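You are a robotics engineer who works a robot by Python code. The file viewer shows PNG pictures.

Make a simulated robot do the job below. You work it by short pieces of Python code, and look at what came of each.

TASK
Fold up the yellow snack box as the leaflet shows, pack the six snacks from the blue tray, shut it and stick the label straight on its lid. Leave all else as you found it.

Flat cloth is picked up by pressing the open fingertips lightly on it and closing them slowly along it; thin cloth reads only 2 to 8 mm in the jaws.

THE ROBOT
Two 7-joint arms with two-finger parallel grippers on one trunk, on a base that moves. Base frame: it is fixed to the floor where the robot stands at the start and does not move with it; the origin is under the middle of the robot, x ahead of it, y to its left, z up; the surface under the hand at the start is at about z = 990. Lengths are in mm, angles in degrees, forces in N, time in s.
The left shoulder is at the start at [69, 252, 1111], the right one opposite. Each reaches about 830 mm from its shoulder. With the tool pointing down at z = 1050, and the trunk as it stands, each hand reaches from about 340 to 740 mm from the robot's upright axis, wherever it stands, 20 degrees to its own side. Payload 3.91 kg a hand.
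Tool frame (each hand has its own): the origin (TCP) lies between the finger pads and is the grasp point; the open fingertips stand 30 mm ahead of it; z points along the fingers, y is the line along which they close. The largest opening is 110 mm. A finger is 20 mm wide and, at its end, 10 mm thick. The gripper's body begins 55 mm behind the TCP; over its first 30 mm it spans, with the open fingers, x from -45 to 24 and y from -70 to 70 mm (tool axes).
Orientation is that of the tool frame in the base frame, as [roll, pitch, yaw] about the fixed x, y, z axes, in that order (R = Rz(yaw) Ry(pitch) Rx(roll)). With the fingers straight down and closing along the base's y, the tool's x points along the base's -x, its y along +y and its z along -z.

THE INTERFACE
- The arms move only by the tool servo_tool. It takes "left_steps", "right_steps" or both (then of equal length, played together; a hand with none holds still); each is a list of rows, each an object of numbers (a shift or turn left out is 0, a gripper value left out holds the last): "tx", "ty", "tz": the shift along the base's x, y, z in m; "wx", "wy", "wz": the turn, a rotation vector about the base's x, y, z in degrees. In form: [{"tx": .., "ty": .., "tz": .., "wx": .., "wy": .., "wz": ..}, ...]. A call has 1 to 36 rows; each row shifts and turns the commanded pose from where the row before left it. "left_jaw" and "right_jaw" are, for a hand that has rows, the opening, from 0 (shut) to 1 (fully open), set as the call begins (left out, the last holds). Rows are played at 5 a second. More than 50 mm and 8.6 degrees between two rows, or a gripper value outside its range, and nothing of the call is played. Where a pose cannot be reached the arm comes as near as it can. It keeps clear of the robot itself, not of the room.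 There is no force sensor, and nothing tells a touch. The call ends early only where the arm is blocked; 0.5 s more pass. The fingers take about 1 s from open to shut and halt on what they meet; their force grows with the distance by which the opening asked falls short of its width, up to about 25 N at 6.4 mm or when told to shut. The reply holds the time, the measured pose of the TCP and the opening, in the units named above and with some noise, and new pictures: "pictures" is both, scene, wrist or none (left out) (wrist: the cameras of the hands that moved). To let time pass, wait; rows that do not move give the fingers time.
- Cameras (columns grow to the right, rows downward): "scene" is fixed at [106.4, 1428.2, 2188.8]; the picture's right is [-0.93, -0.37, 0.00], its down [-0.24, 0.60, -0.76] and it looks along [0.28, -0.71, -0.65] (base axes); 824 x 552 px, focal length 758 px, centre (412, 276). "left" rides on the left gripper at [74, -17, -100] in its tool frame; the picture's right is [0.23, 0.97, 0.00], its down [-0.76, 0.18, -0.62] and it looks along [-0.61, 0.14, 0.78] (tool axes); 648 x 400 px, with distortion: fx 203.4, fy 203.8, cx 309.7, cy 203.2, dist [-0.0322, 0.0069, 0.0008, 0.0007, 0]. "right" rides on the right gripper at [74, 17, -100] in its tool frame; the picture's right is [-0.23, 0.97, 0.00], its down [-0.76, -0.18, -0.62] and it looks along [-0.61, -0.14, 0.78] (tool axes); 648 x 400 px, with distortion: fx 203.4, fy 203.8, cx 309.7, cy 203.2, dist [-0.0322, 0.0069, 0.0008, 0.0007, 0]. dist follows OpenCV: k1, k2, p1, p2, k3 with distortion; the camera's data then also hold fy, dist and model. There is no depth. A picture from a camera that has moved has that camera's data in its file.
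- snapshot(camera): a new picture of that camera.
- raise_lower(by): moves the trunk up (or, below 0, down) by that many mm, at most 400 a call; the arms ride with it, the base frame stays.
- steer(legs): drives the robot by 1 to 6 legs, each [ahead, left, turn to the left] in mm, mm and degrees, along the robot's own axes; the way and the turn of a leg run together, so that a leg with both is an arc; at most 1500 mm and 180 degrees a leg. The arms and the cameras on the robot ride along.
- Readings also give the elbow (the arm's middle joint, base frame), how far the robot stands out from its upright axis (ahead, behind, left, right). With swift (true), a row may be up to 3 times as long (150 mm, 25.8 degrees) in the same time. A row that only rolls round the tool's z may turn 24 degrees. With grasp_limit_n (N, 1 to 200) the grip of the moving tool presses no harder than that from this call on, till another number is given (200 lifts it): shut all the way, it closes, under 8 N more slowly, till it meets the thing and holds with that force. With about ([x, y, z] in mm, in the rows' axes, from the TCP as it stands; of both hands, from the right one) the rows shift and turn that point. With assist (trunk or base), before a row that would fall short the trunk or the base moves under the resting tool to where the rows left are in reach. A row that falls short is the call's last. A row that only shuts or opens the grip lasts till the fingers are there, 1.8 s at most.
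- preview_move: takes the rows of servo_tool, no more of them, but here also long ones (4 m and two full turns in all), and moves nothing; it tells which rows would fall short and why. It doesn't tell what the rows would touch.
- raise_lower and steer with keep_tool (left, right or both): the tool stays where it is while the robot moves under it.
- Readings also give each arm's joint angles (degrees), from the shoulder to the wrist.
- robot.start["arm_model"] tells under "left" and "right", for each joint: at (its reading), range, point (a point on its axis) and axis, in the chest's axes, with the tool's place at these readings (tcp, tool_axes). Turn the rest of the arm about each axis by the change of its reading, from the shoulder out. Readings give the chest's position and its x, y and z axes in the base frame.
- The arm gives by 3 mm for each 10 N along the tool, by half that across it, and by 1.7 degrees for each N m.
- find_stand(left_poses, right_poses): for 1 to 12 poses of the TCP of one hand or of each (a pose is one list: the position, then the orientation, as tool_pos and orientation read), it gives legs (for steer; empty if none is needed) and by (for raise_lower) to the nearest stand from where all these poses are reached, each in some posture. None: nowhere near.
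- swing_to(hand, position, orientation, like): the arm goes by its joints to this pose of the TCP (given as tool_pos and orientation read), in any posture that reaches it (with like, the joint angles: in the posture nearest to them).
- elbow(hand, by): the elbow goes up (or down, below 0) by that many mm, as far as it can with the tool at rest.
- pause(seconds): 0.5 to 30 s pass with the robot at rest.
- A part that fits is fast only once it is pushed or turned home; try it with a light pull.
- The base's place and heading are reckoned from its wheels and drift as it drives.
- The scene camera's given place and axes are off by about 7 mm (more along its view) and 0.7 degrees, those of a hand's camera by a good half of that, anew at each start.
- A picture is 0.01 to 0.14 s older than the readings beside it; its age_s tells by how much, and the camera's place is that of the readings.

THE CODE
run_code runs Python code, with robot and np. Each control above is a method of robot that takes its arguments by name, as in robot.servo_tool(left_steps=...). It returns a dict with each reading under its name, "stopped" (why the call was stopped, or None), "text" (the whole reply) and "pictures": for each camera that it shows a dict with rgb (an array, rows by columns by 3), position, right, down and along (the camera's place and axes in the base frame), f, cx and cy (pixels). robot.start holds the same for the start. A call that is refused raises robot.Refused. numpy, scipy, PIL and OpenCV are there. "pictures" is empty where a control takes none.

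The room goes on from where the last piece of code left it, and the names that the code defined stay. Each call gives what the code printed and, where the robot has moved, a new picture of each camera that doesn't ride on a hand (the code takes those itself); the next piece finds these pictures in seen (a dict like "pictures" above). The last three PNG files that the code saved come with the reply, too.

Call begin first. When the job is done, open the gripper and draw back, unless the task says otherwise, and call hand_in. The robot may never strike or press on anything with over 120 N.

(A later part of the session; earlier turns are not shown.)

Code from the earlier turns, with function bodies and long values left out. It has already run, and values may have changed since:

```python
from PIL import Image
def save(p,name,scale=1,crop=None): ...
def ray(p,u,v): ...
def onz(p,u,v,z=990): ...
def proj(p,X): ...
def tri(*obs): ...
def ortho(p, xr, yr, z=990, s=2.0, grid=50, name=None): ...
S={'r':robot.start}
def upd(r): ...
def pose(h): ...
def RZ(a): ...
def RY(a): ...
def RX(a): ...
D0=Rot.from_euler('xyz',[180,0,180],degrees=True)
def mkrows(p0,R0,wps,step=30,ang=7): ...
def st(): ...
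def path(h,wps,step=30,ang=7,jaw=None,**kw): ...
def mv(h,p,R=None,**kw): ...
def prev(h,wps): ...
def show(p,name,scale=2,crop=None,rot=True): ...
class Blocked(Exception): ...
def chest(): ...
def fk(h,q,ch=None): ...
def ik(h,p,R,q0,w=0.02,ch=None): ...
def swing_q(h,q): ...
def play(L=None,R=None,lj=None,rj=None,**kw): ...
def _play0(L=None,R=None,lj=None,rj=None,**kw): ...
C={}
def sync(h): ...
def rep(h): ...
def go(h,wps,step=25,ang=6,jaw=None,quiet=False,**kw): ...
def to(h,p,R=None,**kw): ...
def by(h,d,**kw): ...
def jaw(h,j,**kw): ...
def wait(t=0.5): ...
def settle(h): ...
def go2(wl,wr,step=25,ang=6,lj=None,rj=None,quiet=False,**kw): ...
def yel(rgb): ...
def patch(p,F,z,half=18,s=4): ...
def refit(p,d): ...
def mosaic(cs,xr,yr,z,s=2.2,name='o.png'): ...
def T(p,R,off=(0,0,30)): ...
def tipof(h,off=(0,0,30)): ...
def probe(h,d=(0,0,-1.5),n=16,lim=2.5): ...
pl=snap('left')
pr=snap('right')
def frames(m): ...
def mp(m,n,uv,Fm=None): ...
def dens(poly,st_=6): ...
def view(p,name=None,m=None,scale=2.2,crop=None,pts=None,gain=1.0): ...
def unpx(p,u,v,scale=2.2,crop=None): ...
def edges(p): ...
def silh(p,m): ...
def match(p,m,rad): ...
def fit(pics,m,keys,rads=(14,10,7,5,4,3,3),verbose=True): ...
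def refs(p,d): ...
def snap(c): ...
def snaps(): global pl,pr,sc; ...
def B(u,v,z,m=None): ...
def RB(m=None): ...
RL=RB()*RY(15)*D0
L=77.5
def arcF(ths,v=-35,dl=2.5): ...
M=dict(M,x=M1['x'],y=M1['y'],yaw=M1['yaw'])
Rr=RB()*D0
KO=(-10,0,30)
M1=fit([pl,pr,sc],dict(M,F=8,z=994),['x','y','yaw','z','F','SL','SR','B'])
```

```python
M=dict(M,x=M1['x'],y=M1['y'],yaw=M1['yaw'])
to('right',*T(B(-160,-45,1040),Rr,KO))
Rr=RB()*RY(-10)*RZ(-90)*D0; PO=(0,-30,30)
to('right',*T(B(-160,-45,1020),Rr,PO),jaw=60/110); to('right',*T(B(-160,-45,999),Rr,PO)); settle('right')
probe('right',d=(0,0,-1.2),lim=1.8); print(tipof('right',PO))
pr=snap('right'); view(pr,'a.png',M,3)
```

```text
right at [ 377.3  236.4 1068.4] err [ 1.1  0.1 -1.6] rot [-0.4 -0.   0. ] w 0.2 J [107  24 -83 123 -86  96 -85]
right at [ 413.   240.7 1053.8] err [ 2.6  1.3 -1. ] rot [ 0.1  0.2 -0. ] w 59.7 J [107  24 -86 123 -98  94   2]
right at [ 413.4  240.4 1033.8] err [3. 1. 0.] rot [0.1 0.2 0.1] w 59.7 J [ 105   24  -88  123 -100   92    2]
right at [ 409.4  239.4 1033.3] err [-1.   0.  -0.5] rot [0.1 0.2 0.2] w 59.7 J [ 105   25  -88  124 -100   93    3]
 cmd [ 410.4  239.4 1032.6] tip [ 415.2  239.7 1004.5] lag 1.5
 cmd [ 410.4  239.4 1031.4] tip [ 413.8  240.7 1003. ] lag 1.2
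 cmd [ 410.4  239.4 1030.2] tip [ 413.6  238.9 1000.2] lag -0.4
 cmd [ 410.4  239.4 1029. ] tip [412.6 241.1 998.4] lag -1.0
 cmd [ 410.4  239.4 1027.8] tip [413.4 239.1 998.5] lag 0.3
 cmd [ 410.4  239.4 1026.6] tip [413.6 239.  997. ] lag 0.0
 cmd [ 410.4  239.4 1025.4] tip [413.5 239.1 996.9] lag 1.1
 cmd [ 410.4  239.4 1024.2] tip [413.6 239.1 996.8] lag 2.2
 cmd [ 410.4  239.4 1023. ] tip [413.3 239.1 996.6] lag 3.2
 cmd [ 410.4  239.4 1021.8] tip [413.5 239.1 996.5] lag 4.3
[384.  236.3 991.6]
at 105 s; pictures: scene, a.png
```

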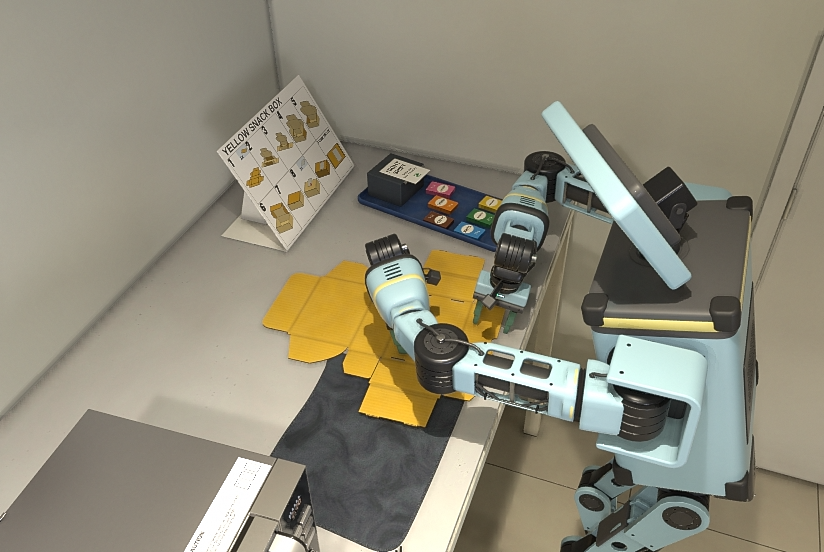

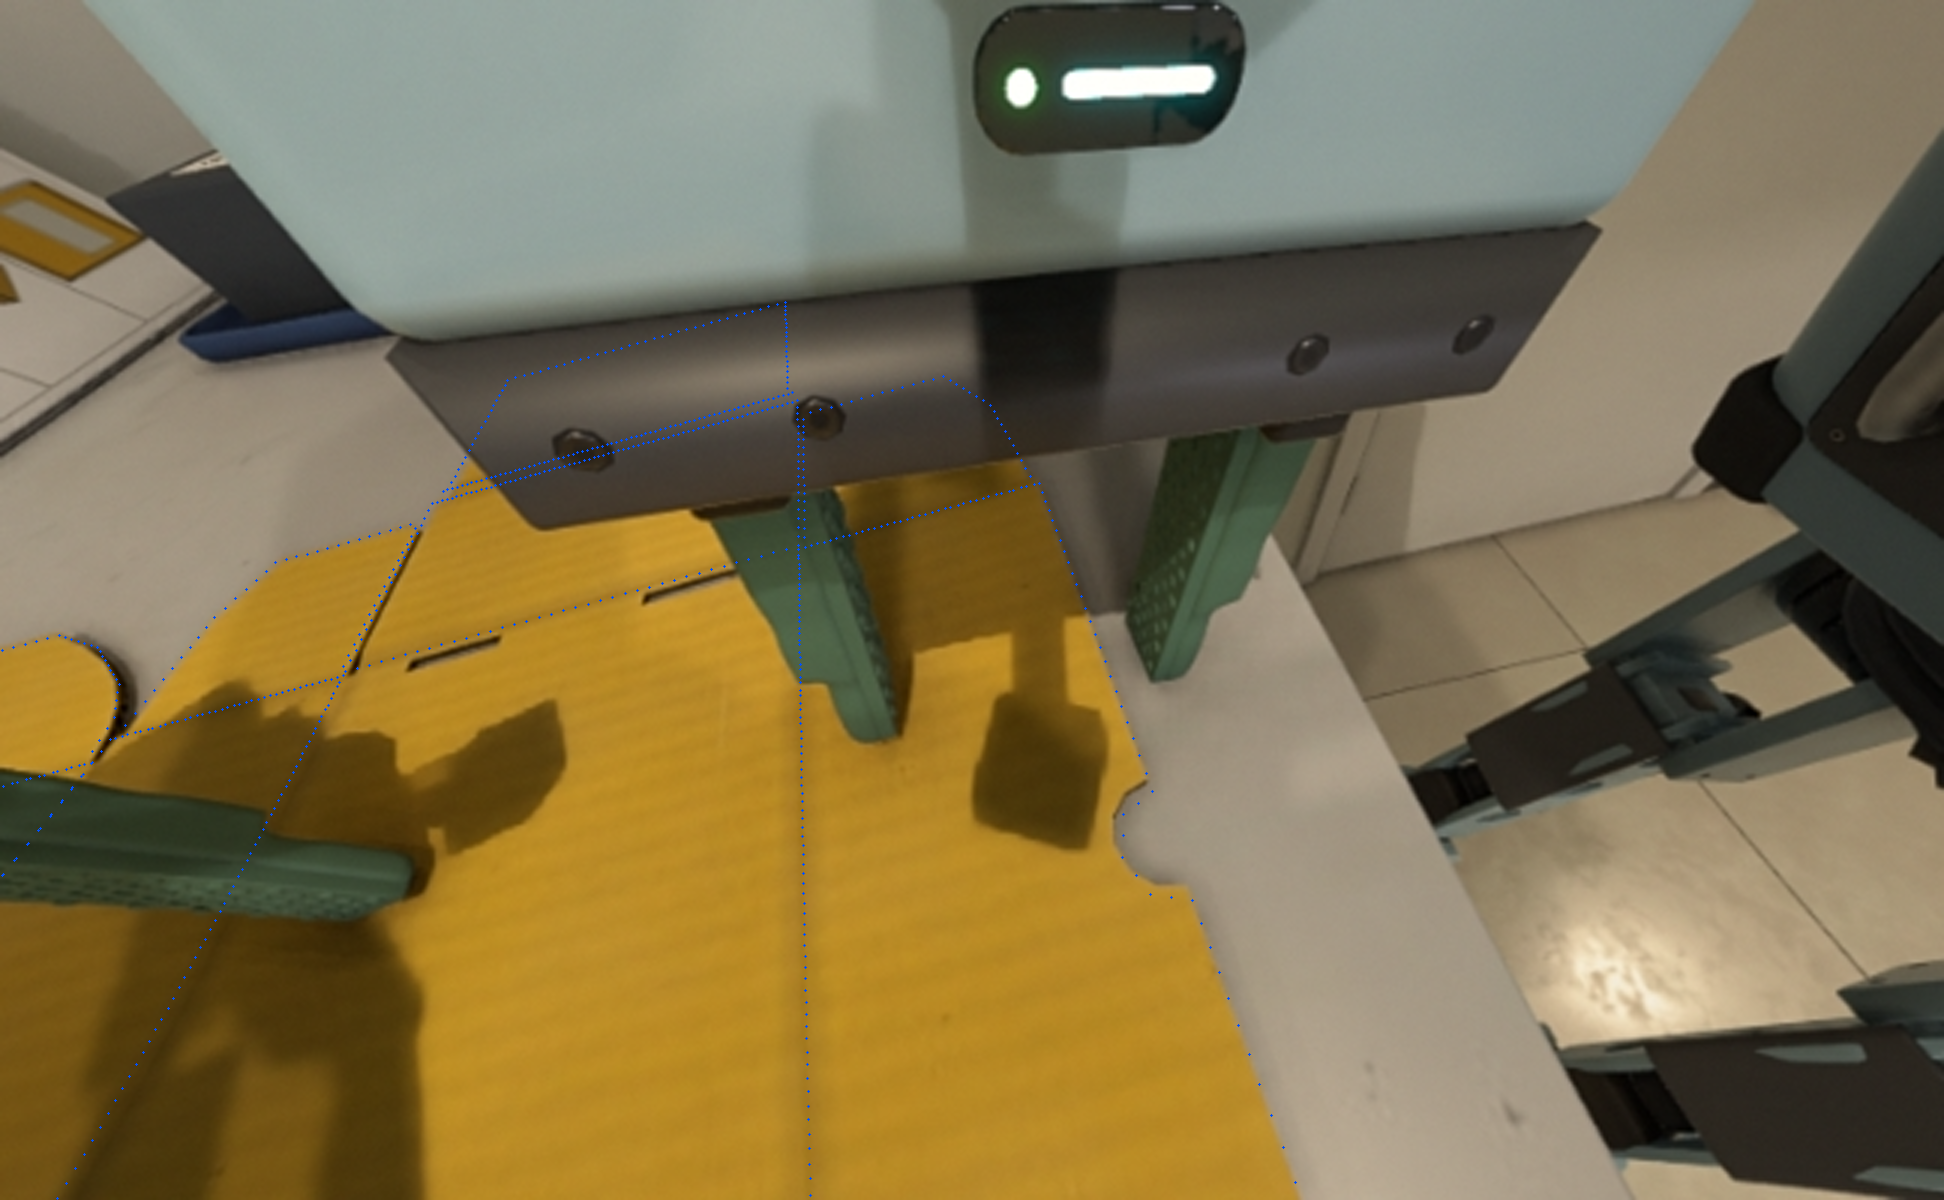

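```python
def strip(ims,name,n=3):
    while len(ims)%n: ims.append(np.zeros_like(ims[0]))
    Image.fromarray(np.vstack([np.hstack(ims[i:i+n]) for i in range(0,len(ims),n)])).save(name)
def inB(X,m=None):
    m=m or M; return np.r_[RZ(-m['yaw']).apply([X[0]-m['x'],X[1]-m['y'],0])[:2],X[2]]
to('right',*T(B(-160,-45,991.5),Rr,PO))
ims=[]
for u,z in [(-155,991.5),(-152.5,991.5),(-150.5,991.5),(-149.5,993.5),(-148.5,997),(-147.5,1002)]:
    to('right',*T(B(u,-45,z),Rr,PO),step=3,quiet=True); print(u,z,inB(tipof('right',PO)),pose('left')[0],S['r']['right_width'])
    pr=snap('right'); ims.append(view(pr,None,None,4,(310,170,440,300)))
strip(ims,'a.png')
```

```text
right at [ 408.8  238.6 1026.2] err [-1.6 -0.8 -0.1] rot [0.  0.7 0.2] w 59.8 J [ 104   25  -88  124 -101   92    3]
-155 991.5 [-156.5  -45.2  992.2] [ 575.1  323.9 1023.8] 59.8
-152.5 991.5 [-154.2  -46.   992.3] [ 575.1  323.9 1023.7] 59.8
-150.5 991.5 [-154.2  -45.8  992.2] [ 575.1  323.9 1023.7] 60.0
-149.5 993.5 [-152.9  -45.2  993.3] [ 575.   323.9 1023.7] 60.4
-148.5 997 [-149.7  -45.4  997.3] [ 575.1  323.9 1023.7] 59.7
-147.5 1002 [-149.1  -45.6 1001.6] [ 575.1  323.9 1023.7] 59.7
at 110 s; pictures: scene, a.png
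```

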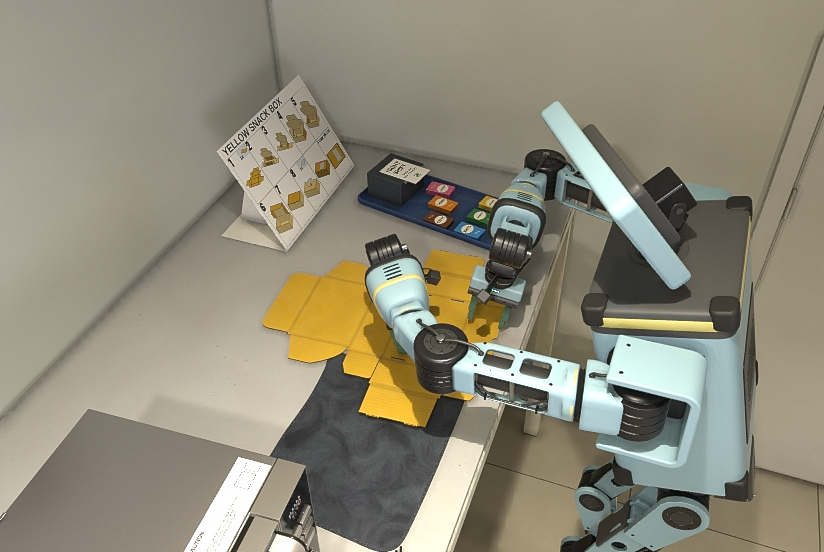

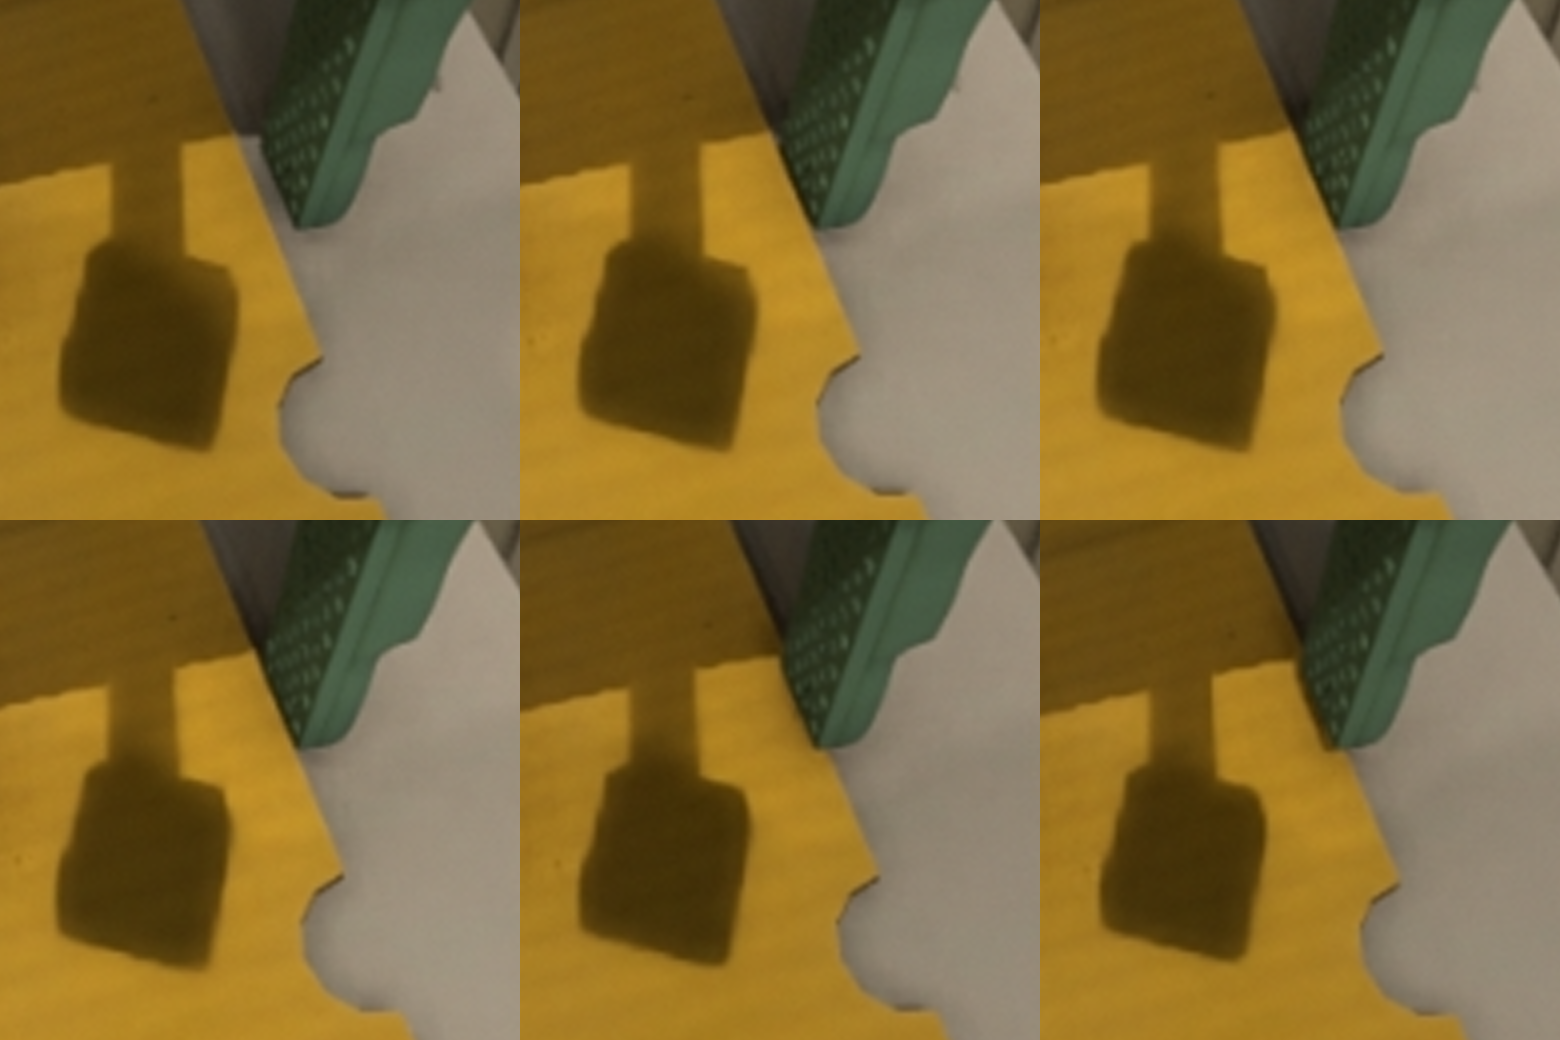

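```python
to('right',*T(B(-160,-45,1003),Rr,PO))
Rr=RB()*RY(-4)*RZ(-90)*D0; PO=(0,-50,30)
to('right',*T(B(-158,-45,1000),Rr,PO),jaw=100/110); settle('right')
ims=[]
for u,z in [(-157,993),(-156,990.8),(-153,990.8),(-151,990.8),(-149,990.8),(-147.5,990.8)]:
    to('right',*T(B(u,-45,z),Rr,PO),step=3,quiet=True); print(u,z,inB(tipof('right',PO)),pose('left')[0],S['r']['right_width'])
    pr=snap('right'); ims.append(view(pr,None,None,4,(330,170,460,300)))
strip(ims,'a.png')
```

```text
right at [ 409.5  238.9 1037.3] err [-0.9 -0.5 -0.5] rot [0.2 0.1 0.1] w 59.7 J [ 105   25  -87  124 -100   93    3]
right at [ 434.7  242.2 1030.2] err [-1.   0.5 -3.2] rot [0.1 0.  0.2] w 99.8 J [104  24 -86 115 -95  93  -5]
right at [ 435.3  240.6 1035.6] err [-0.4 -1.1  2.2] rot [ 0.1 -0.1  0.1] w 99.8 J [104  24 -86 115 -95  93  -5]
-157 993 [-156.8  -46.1  994.7] [ 575.   323.9 1023.7] 99.8
-156 990.8 [-155.8  -45.1  993.4] [ 575.   323.9 1023.7] 99.8
-153 990.8 [-153.1  -46.3  993.8] [ 575.   323.9 1023.7] 99.7
-151 990.8 [-153.   -46.6  993.6] [ 575.   323.9 1023.7] 100.1
-149 990.8 [-150.3  -44.8  994.2] [ 575.1  323.9 1023.8] 100.7
-147.5 990.8 [-148.1  -45.6  994.3] [ 575.4  324.  1023.8] 99.7
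at 115 s; pictures: scene, a.png
```

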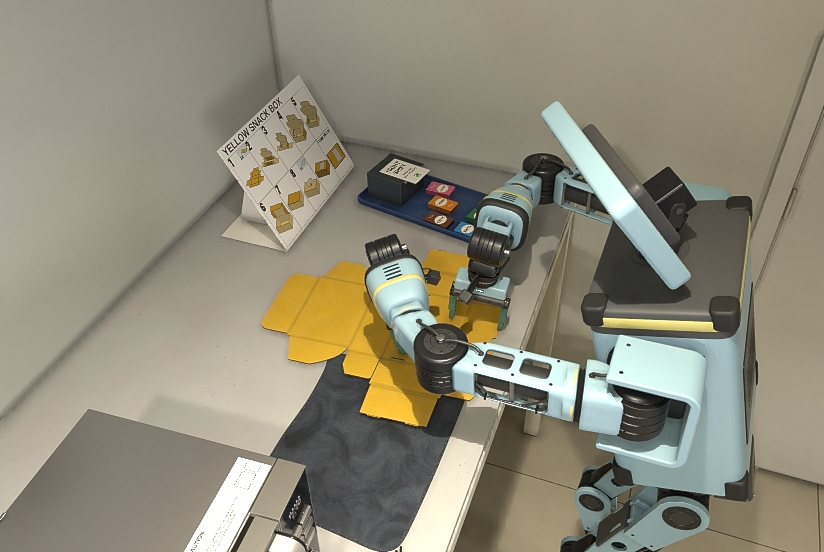

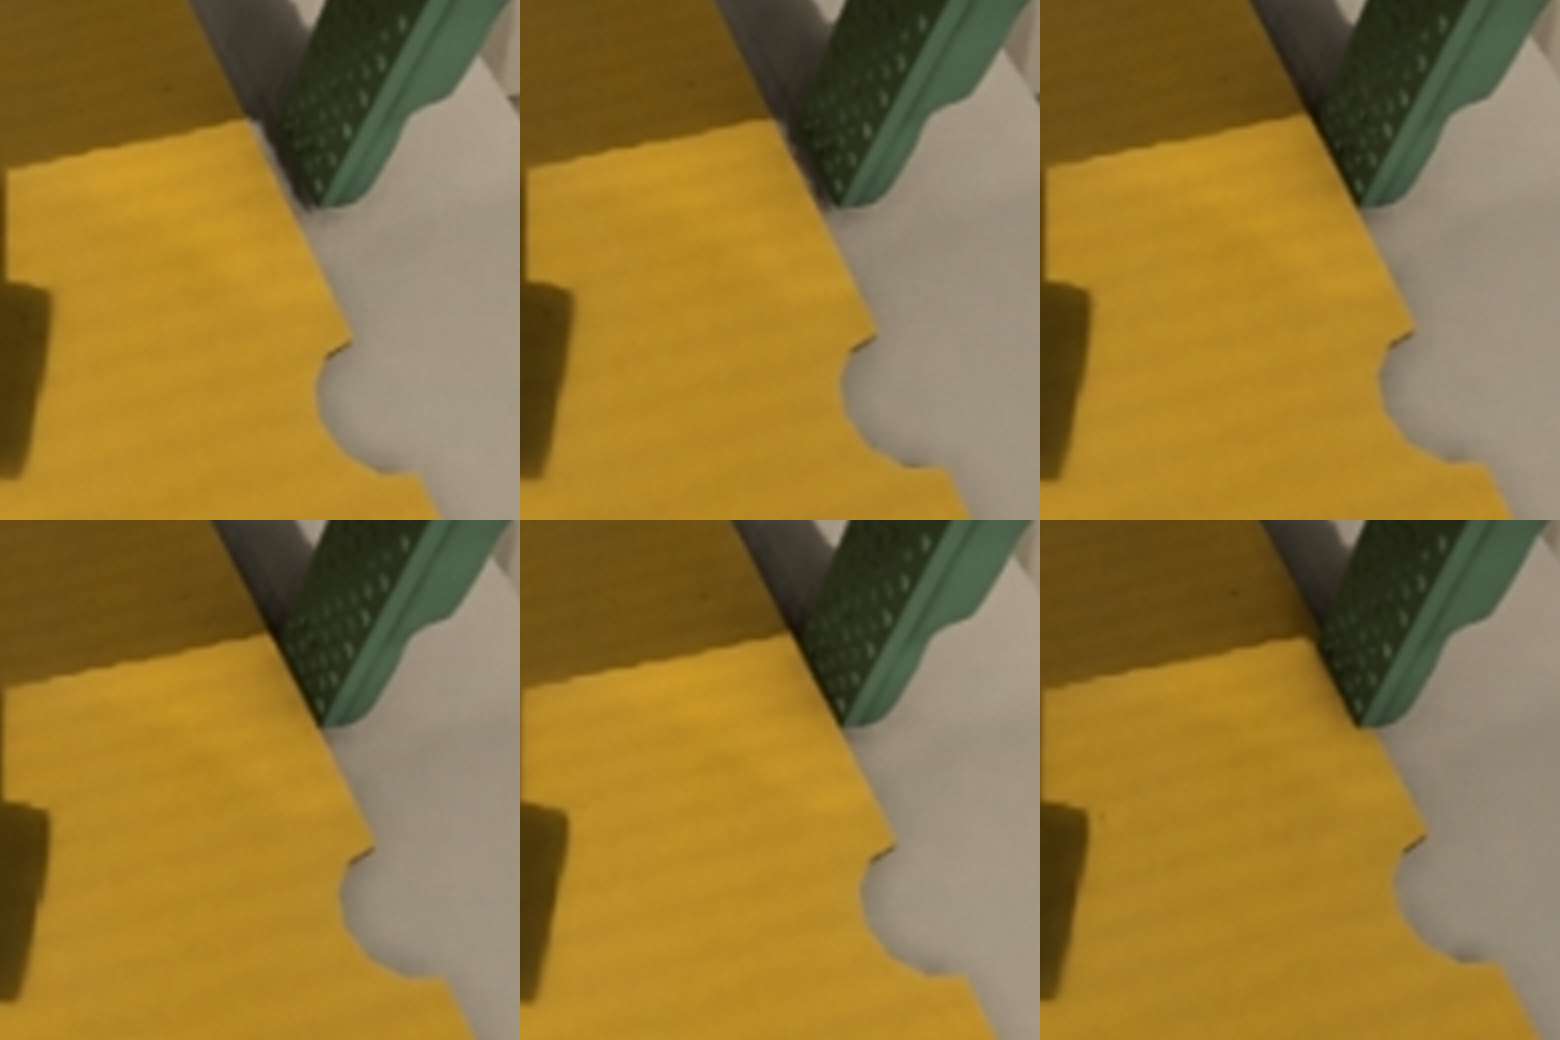

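```python
def servo(h,target,off,axes=(1,1,1),tol=0.6,n=5,gain=0.8):
    # nudge the command until the measured point is at the target; nominal C stays
    for i in range(n):
        e=(np.array(target)-tipof(h,off))*np.array(axes)
        if np.abs(e).max()<tol: break
        c=C[h]; by(h,np.clip(e*gain,-3,3),quiet=True); C[h]=c
    print('servo left',e)
to('right',*T(B(-158,-45,995),Rr,PO)); to('right',*T(B(-157,-45,991.5),Rr,PO))
servo('right',B(-157,-45,991.5),PO)
ims=[]
for u,z in [(-154,991.2),(-152,991.2),(-150,991.2),(-148.5,991.2),(-148,993.5),(-147.5,997)]:
    to('right',*T(B(u,-45,z),Rr,PO),step=3,quiet=True); print(u,z,inB(tipof('right',PO)),pose('left')[0],S['r']['right_width'])
    pr=snap('right'); ims.append(view(pr,None,None,4,(330,170,460,300)))
strip(ims,'a.png')
```

```text
right at [ 435.1  240.6 1030.9] err [-0.6 -1.1  2.5] rot [ 0.  -0.1  0.1] w 99.7 J [104  24 -86 115 -96  93  -5]
right at [ 435.8  240.7 1028.8] err [-0.9 -1.1  3.9] rot [-0.1 -0.1  0.1] w 99.7 J [103  24 -87 115 -96  93  -5]
servo left [-0.2  0.4  0.5]
-154 991.2 [-154.2  -44.9  991. ] [ 575.2  323.9 1023.7] 99.7
-152 991.2 [-152.3  -46.7  990.4] [ 575.2  323.9 1023.7] 100.0
-150 991.2 [-152.5  -45.2  991.2] [ 575.2  323.9 1023.7] 100.7
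-148.5 991.2 [-151.2  -44.9  990.7] [ 575.2  324.  1023.8] 100.7
-148 993.5 [-149.8  -45.5  992. ] [ 575.3  323.9 1023.8] 100.7
-147.5 997 [-149.3  -46.1  995.4] [ 575.3  323.9 1023.8] 100.9
at 121 s; pictures: scene, a.png
```

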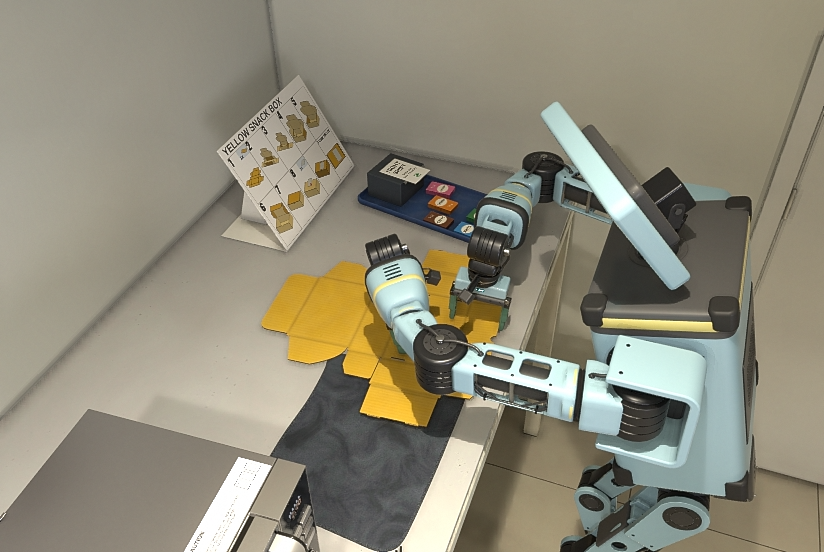

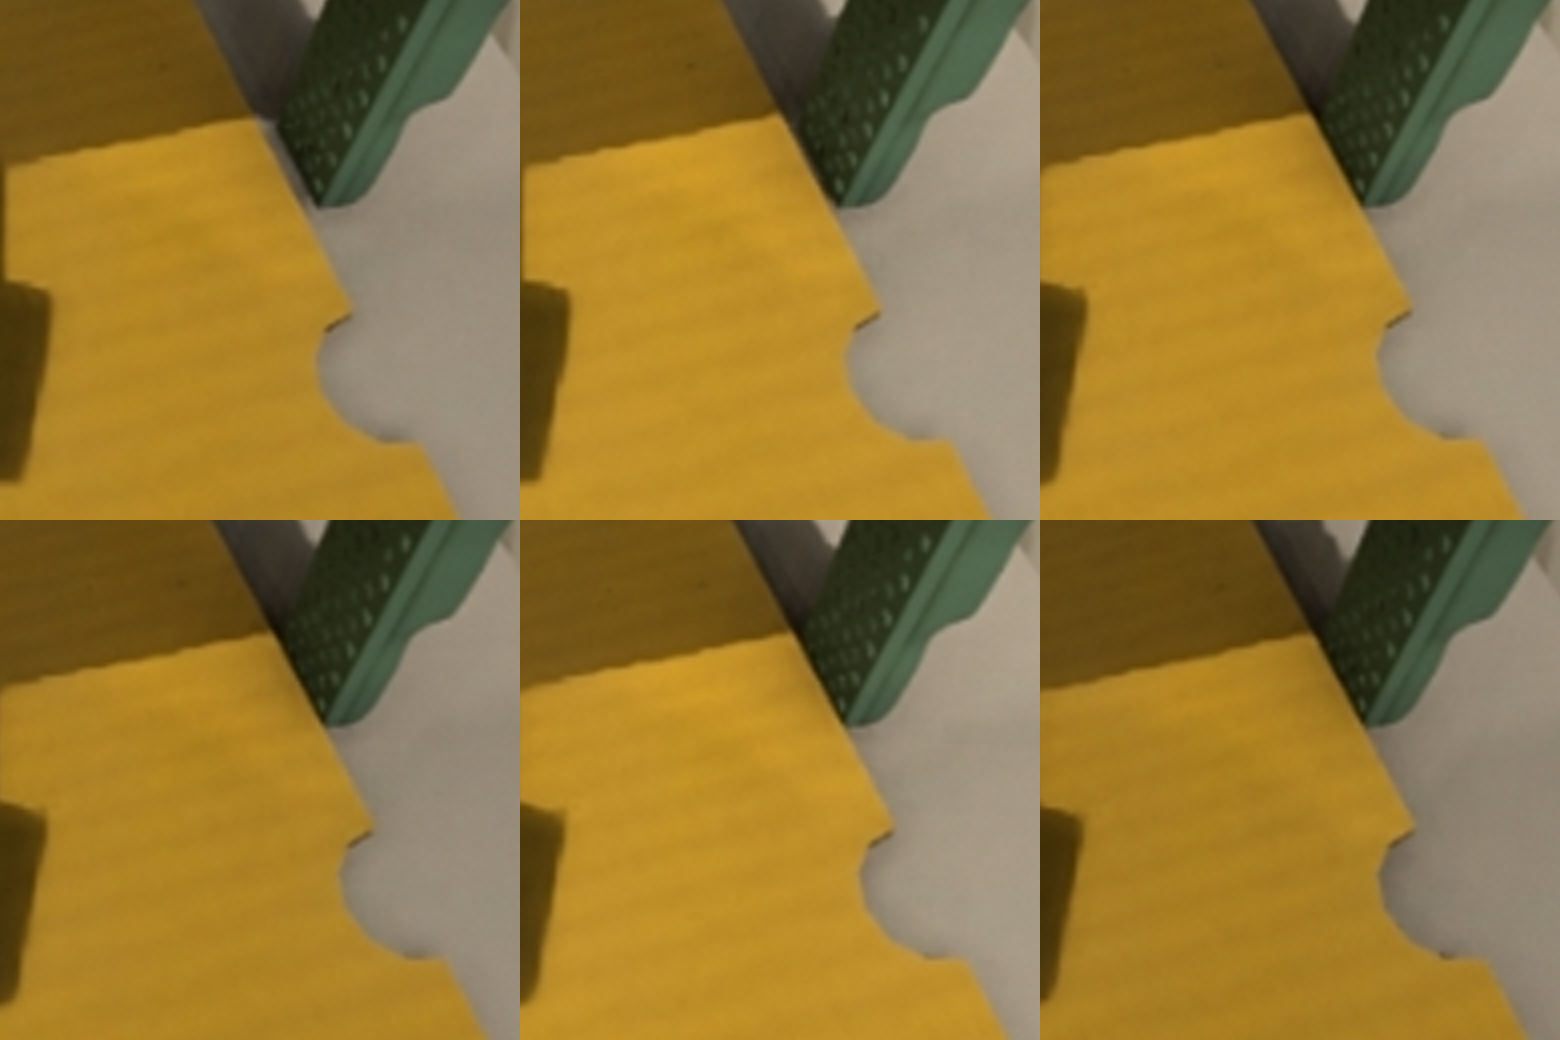

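```python
ims=[]
for i,t in enumerate([9,14,19,24,30,36]):
    r_=74.5-0.4*(i+1); u=-73-r_*np.cos(np.radians(t)); z=991.2+77*np.sin(np.radians(t))
    to('right',*T(B(u,-45,z),Rr,PO),step=4,quiet=True); print(t,inB(tipof('right',PO)),pose('left')[0],S['r']['right_width'])
    pr=snap('right'); ims.append(view(pr,None,None,2.5,(250,150,460,350)))
strip(ims,'a.png')
```

```text
9 [-149.6  -46.5 1002.7] [ 575.1  324.  1023.8] 101.0
14 [-143.9  -45.1 1008.4] [ 574.9  324.  1023.7] 100.1
19 [-142.   -45.3 1016.7] [ 574.9  324.  1023.7] 100.1
24 [-139.7  -45.4 1020.4] [ 574.9  324.  1023.7] 100.1
30 [-136.3  -45.1 1028.5] [ 574.9  324.  1023.7] 100.1
36 [-131.6  -45.4 1035.1] [ 574.9  324.  1023.7] 100.1
at 126 s; pictures: scene, a.png
```

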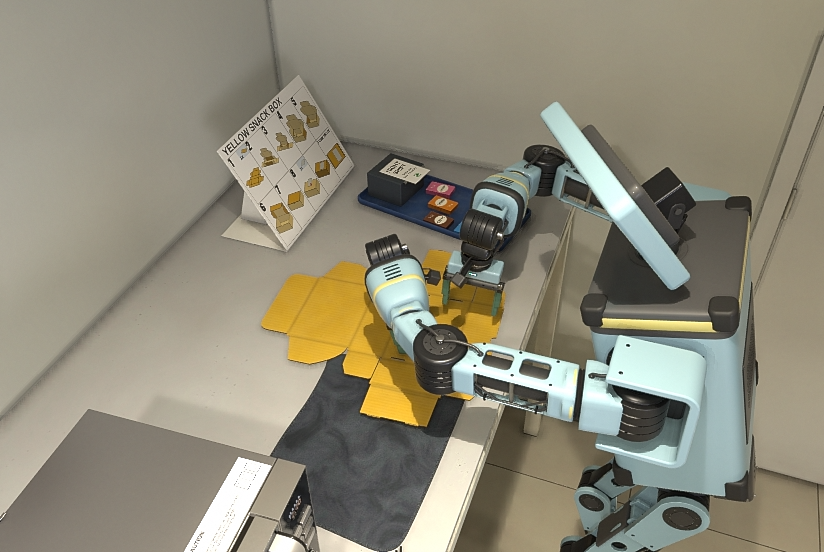

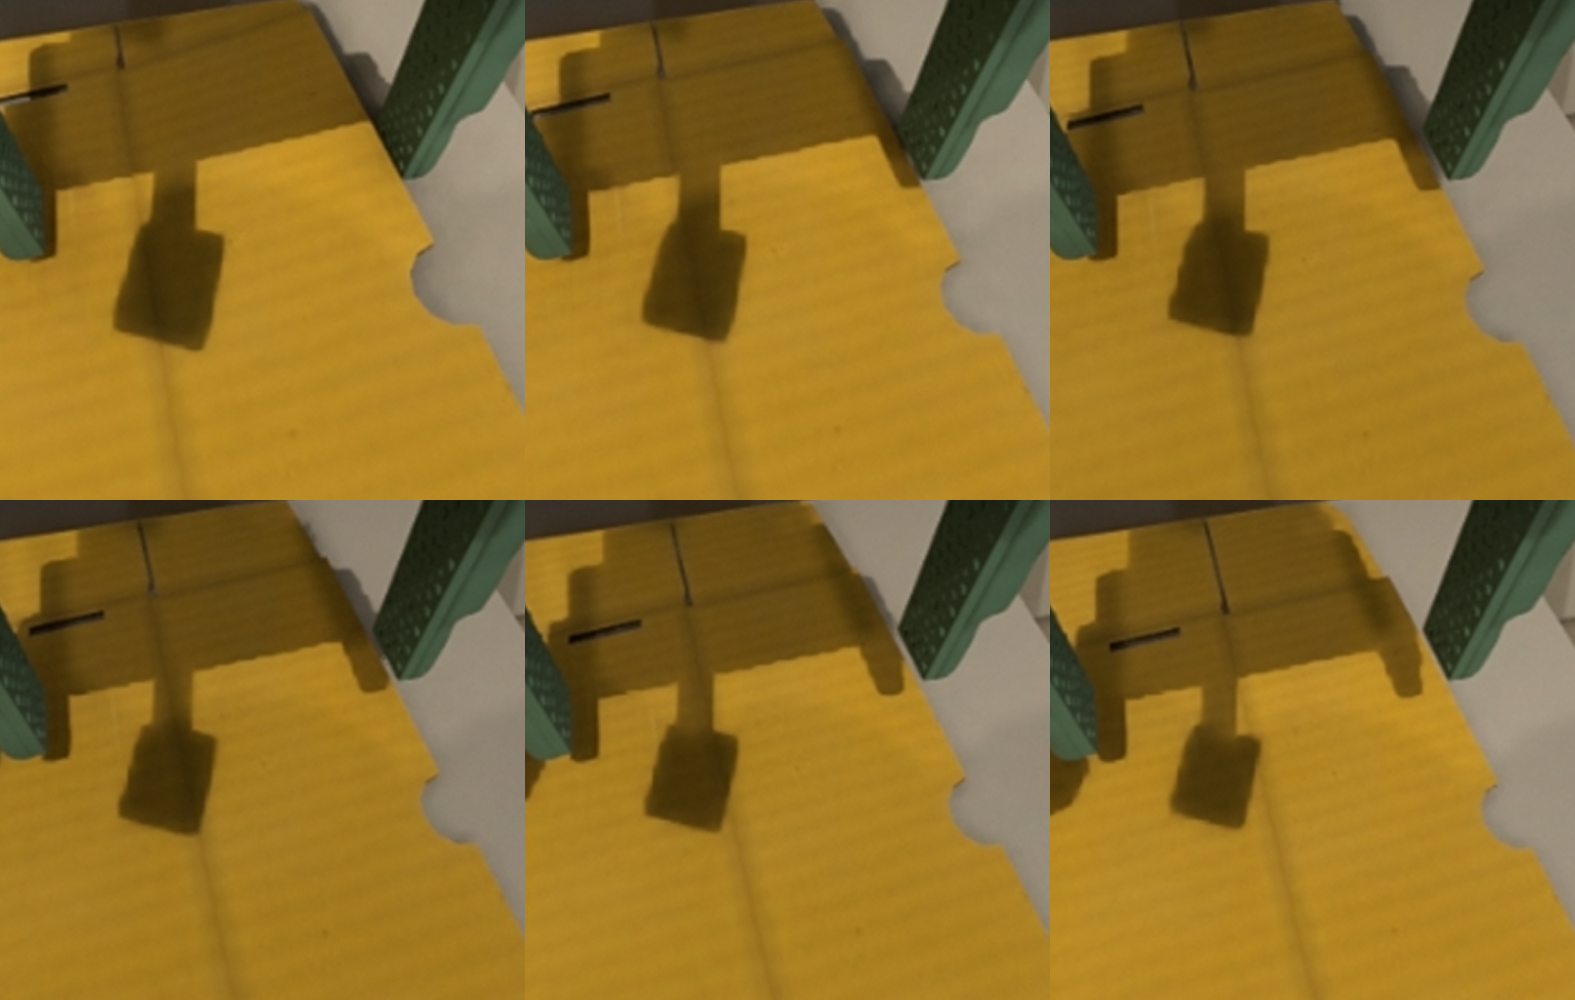

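```python
snaps(); M1=fit([pl,pr,sc],dict(M,z=994),['x','y','yaw','z','F','SL','SR','B'],rads=(7,5,4,3,3)); M=dict(M,x=M1['x'],y=M1['y'],yaw=M1['yaw'])
def RF(t): return RB()*RY(-t)*RZ(-90)*D0
def prev(h,wps):
    rows=mkrows(*C[h],wps,60,12)[:36]
    r=robot.preview_move(**{h+'_steps':rows}); print(r['text'])
prev('right',[T(B(-152,-45,992),RF(4),PO),T(B(-148,-45,1002),RF(40),PO),T(B(-120,-45,1030),RF(40),PO)])
for t in (4,25,40):
    p,R=T(B(-148,-45,1002),RF(t),PO); q,e=ik('right',p,R,S['r']['right_joint angles']); print(q,e,fk('right',q)[2][[3,5]])
```

```text
{'x': 544.3, 'y': 295.6, 'yaw': 6.2, 'z': 993.7, 'F': 0.8, 'SL': 2.7, 'SR': 1.4, 'B': 0.2} res 0.47 {'FL': 36, 'SL': 16, 'IL': 141, 'F': 98, 'FR': 28, 'BR': 17, 'WR': 88, 'lid': 8, 'tuck': 106, 'BL': 36, 'PL': 4, 'WL': 65, 'IR': 42}
every row is in reach
[104.8  23.8 -86.8 112.4 -94.7  92.4  -8.1] 0.0012558153203850795 [[ 397.   -67.1 1209.6]
 [ 436.3  238.6 1225. ]]
[ 106.2   25.5  -88.8  128.7 -114.6   93.8    5.6] 0.0073328115925656995 [[ 393.8  -76.4 1216.7]
 [ 354.6  229.7 1222.6]]
[ 105.4   24.2  -92.5  138.3 -131.5  100.4   14.4] 0.012223133659314874 [[ 396.3  -69.3 1210.3]
 [ 299.5  223.7 1202.7]]
at 126 s; pictures: scene
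```

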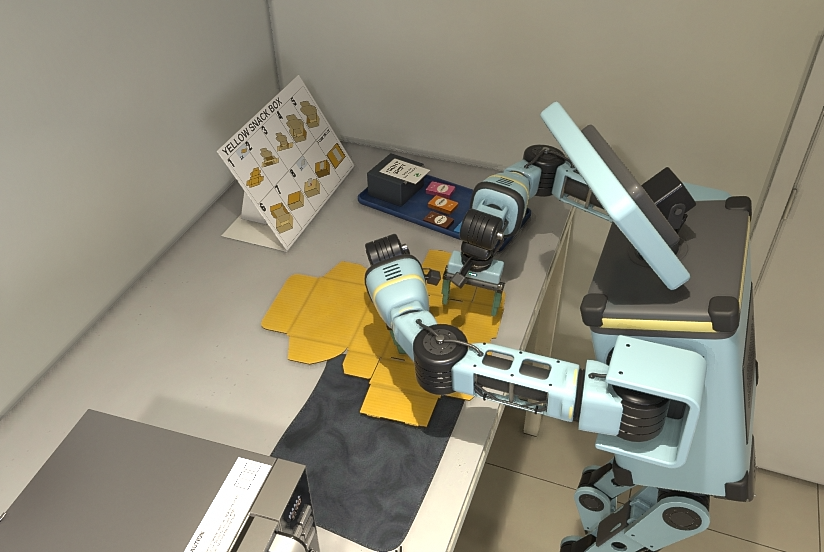

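```python
def W(h): return S['r'][h+'_width']
v0=-45
to('right',*T(B(-158,v0,1010),RF(8),PO)); to('right',*T(B(-157,v0,994),RF(8),PO)); to('right',*T(B(-157,v0,991.8),RF(8),PO))
servo('right',B(-157,v0,991.8),PO)
u=-157; w0=W('right'); 
for i in range(8):
    u+=1.5; to('right',*T(B(u,v0,991.3),RF(8),PO),quiet=True); print(u,inB(tipof('right',PO)),W('right'))
    if W('right')>100.55: break
```

```text
right at [ 438.2  237.2 1045.8] err [ 1.  -1.5 -0.9] rot [ 0.  -0.1 -0.5] w 100.1 J [106  25 -86 118 -97  93  -4]
right at [ 438.8  238.2 1030.9] err [ 0.7 -0.6  0.2] rot [ 0.   0.  -0.5] w 100.1 J [105  25 -88 118 -99  92  -4]
right at [ 438.3  237.3 1029.7] err [ 0.2 -1.5  1.2] rot [ 0.   0.  -0.5] w 100.1 J [104  25 -88 118 -99  91  -4]
servo left [-0.9  0.3  0. ]
-155.5 [-156.1  -45.6  991.8] 99.8
-154.0 [-155.8  -45.3  991.8] 100.6
at 131 s; pictures: scene
```

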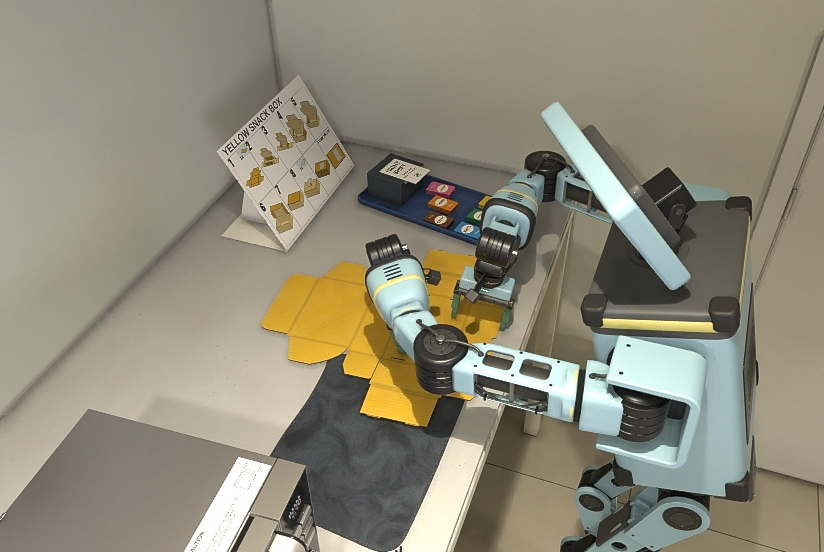

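```python
ims=[]
def sh(h,crop=(250,150,460,350),sc_=2.5):
    p=snap(h); ims.append(view(p,None,None,sc_,crop)); return p
go('right',[T(B(-151.5,v0,991.6),RF(8),PO),T(B(-149,v0,991.6),RF(8),PO)],quiet=True); print(inB(tipof('right',PO)),W('right')); sh('right')
go('right',[T(B(u,v0,z),RF(t),PO) for u,z,t in [(-148.3,994,11),(-147.7,996.5,17),(-147,998.5,24),(-146.3,1000,31),(-145.5,1001.5,38),(-144.5,1003,42)]],ang=3.6,quiet=True)
print(inB(tipof('right',PO)),W('right')); sh('right')
strip(ims,'a.png',2)
```

```text
[-152.8  -46.3  992. ] 101.7
[-144.4  -49.1  999.4] 100.0
at 134 s; pictures: scene, a.png
```

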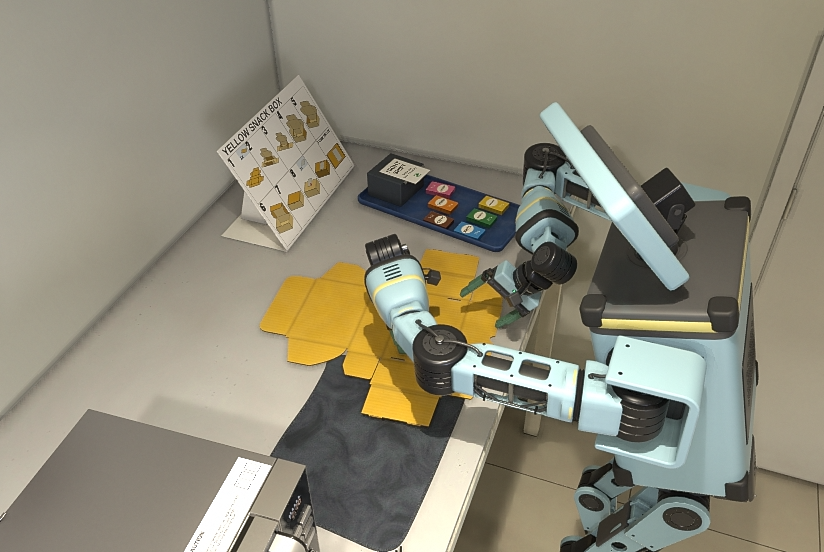

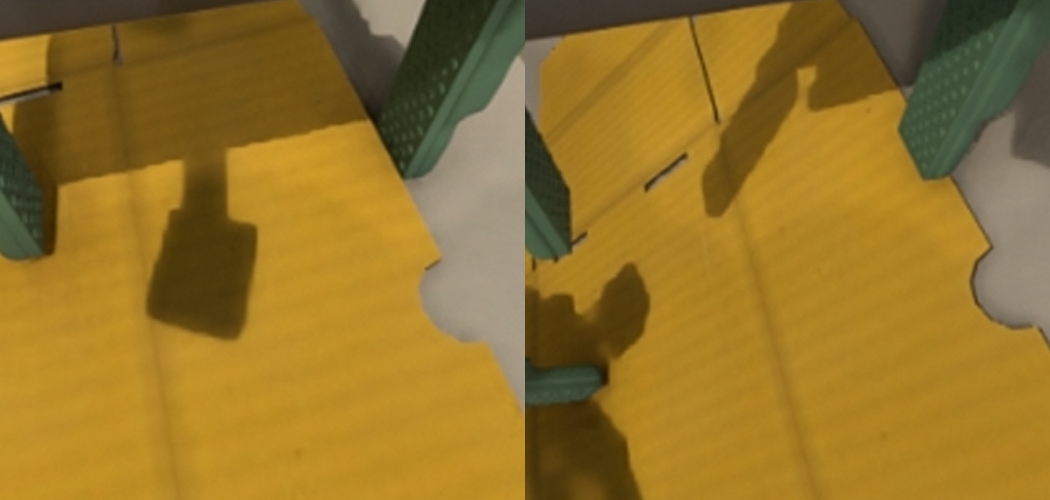

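```python
go('right',[T(B(-150,v0,1015),RF(42),PO),T(B(-158,v0,1020),RF(6),PO)])
snaps(); M1=fit([pl,pr,sc],dict(M,z=994),['x','y','yaw','z','F','SL','SR','B'],rads=(7,5,4,3,3)); M=dict(M,x=M1['x'],y=M1['y'],yaw=M1['yaw'])
to('right',*T(B(-157,v0,997),RF(6),PO)); servo('right',B(-157,v0,997),PO,tol=1)
to('right',*T(B(-157,v0,991.7),RF(6),PO)); servo('right',B(-157,v0,991.7),PO,axes=(0,0,1),tol=0.4)
ims=[]; sh('right')
jaw('right',0,grasp_limit_n=3); print(inB(tipof('right',(0,-W('right')/2,30))),W('right')); sh('right')
wait(0.5); print(W('right'))
strip(ims,'a.png',2)
```

```text
right at [ 440.   235.7 1052.3] err [ 1.6 -3.1 -2.8] rot [-0.1  0.2 -0.1] w 100.0 J [106  25 -85 116 -94  94  -6]
{'x': 546.9, 'y': 294.6, 'yaw': 7.6, 'z': 990.7, 'F': 1.8, 'SL': 3.8, 'SR': 2.4, 'B': 0.9} res 0.62 {'base': 1, 'FL': 23, 'SL': 14, 'IL': 146, 'F': 87, 'FR': 17, 'BR': 20, 'WR': 85, 'lid': 7, 'tuck': 106, 'BL': 38, 'PL': 3, 'WL': 64, 'IR': 57}
right at [ 446.1  231.8 1029. ] err [ 2.7 -3.6 -3.1] rot [-0.1  0.1 -0.4] w 100.0 J [104  26 -87 116 -97  92  -8]
servo left [-0.3  0.1 -0.3]
right at [ 443.2  235.2 1026.7] err [-0.2 -0.2 -0.1] rot [-0.1  0.2 -0.4] w 99.5 J [104  25 -88 116 -97  91  -8]
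servo left [ 0.  -0.  -0.1]
[-154.   -46.   992.9] 89.0
89.0
at 144 s; pictures: scene, a.png
```

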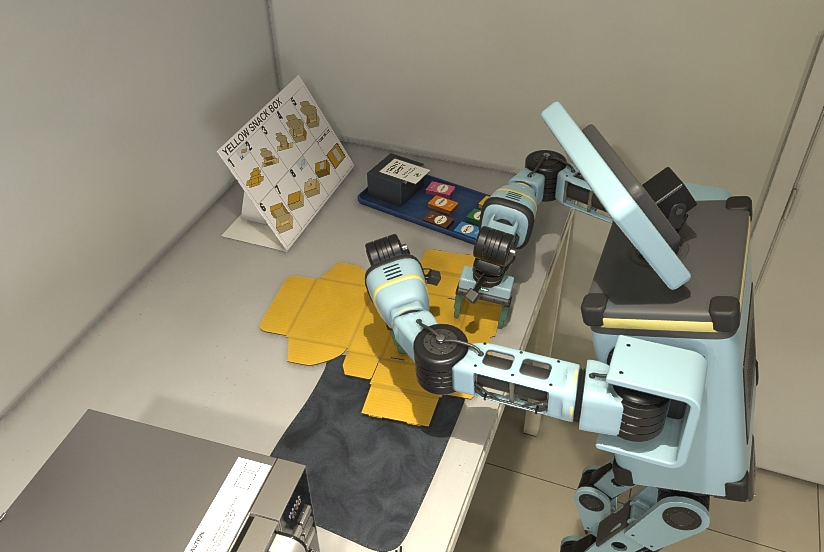

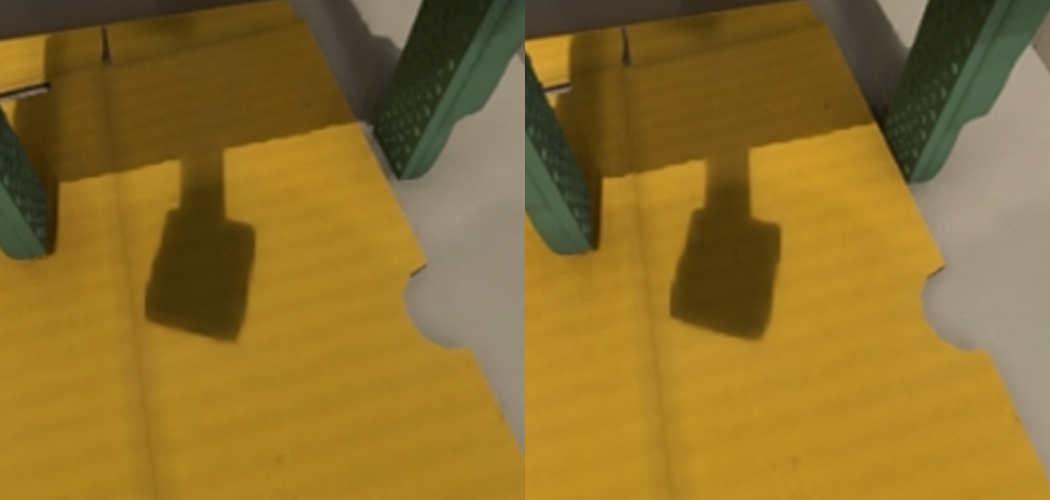

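```python
by('right',[0,0,-2],quiet=True); print(inB(tipof('right',(0,-W('right')/2,30))),W('right'))
ims=[]; sh('right')
for dz,du in [(12,0.5),(14,2),(14,4)]:
    by('right',RB().apply([du,0,dz]),step=6,quiet=True); print(inB(tipof('right',(0,-W('right')/2,30))),W('right')); sh('right')
    if W('right')<40: break
strip(ims,'a.png',2)
```

```text
[-154.9  -44.9  990.6] 89.1
[-143.2  -44.7 1002.2] 71.0
[-131.5  -45.1 1017.3] 53.4
[-117.2  -45.4 1032.1] 32.1
at 151 s; pictures: scene, a.png
```

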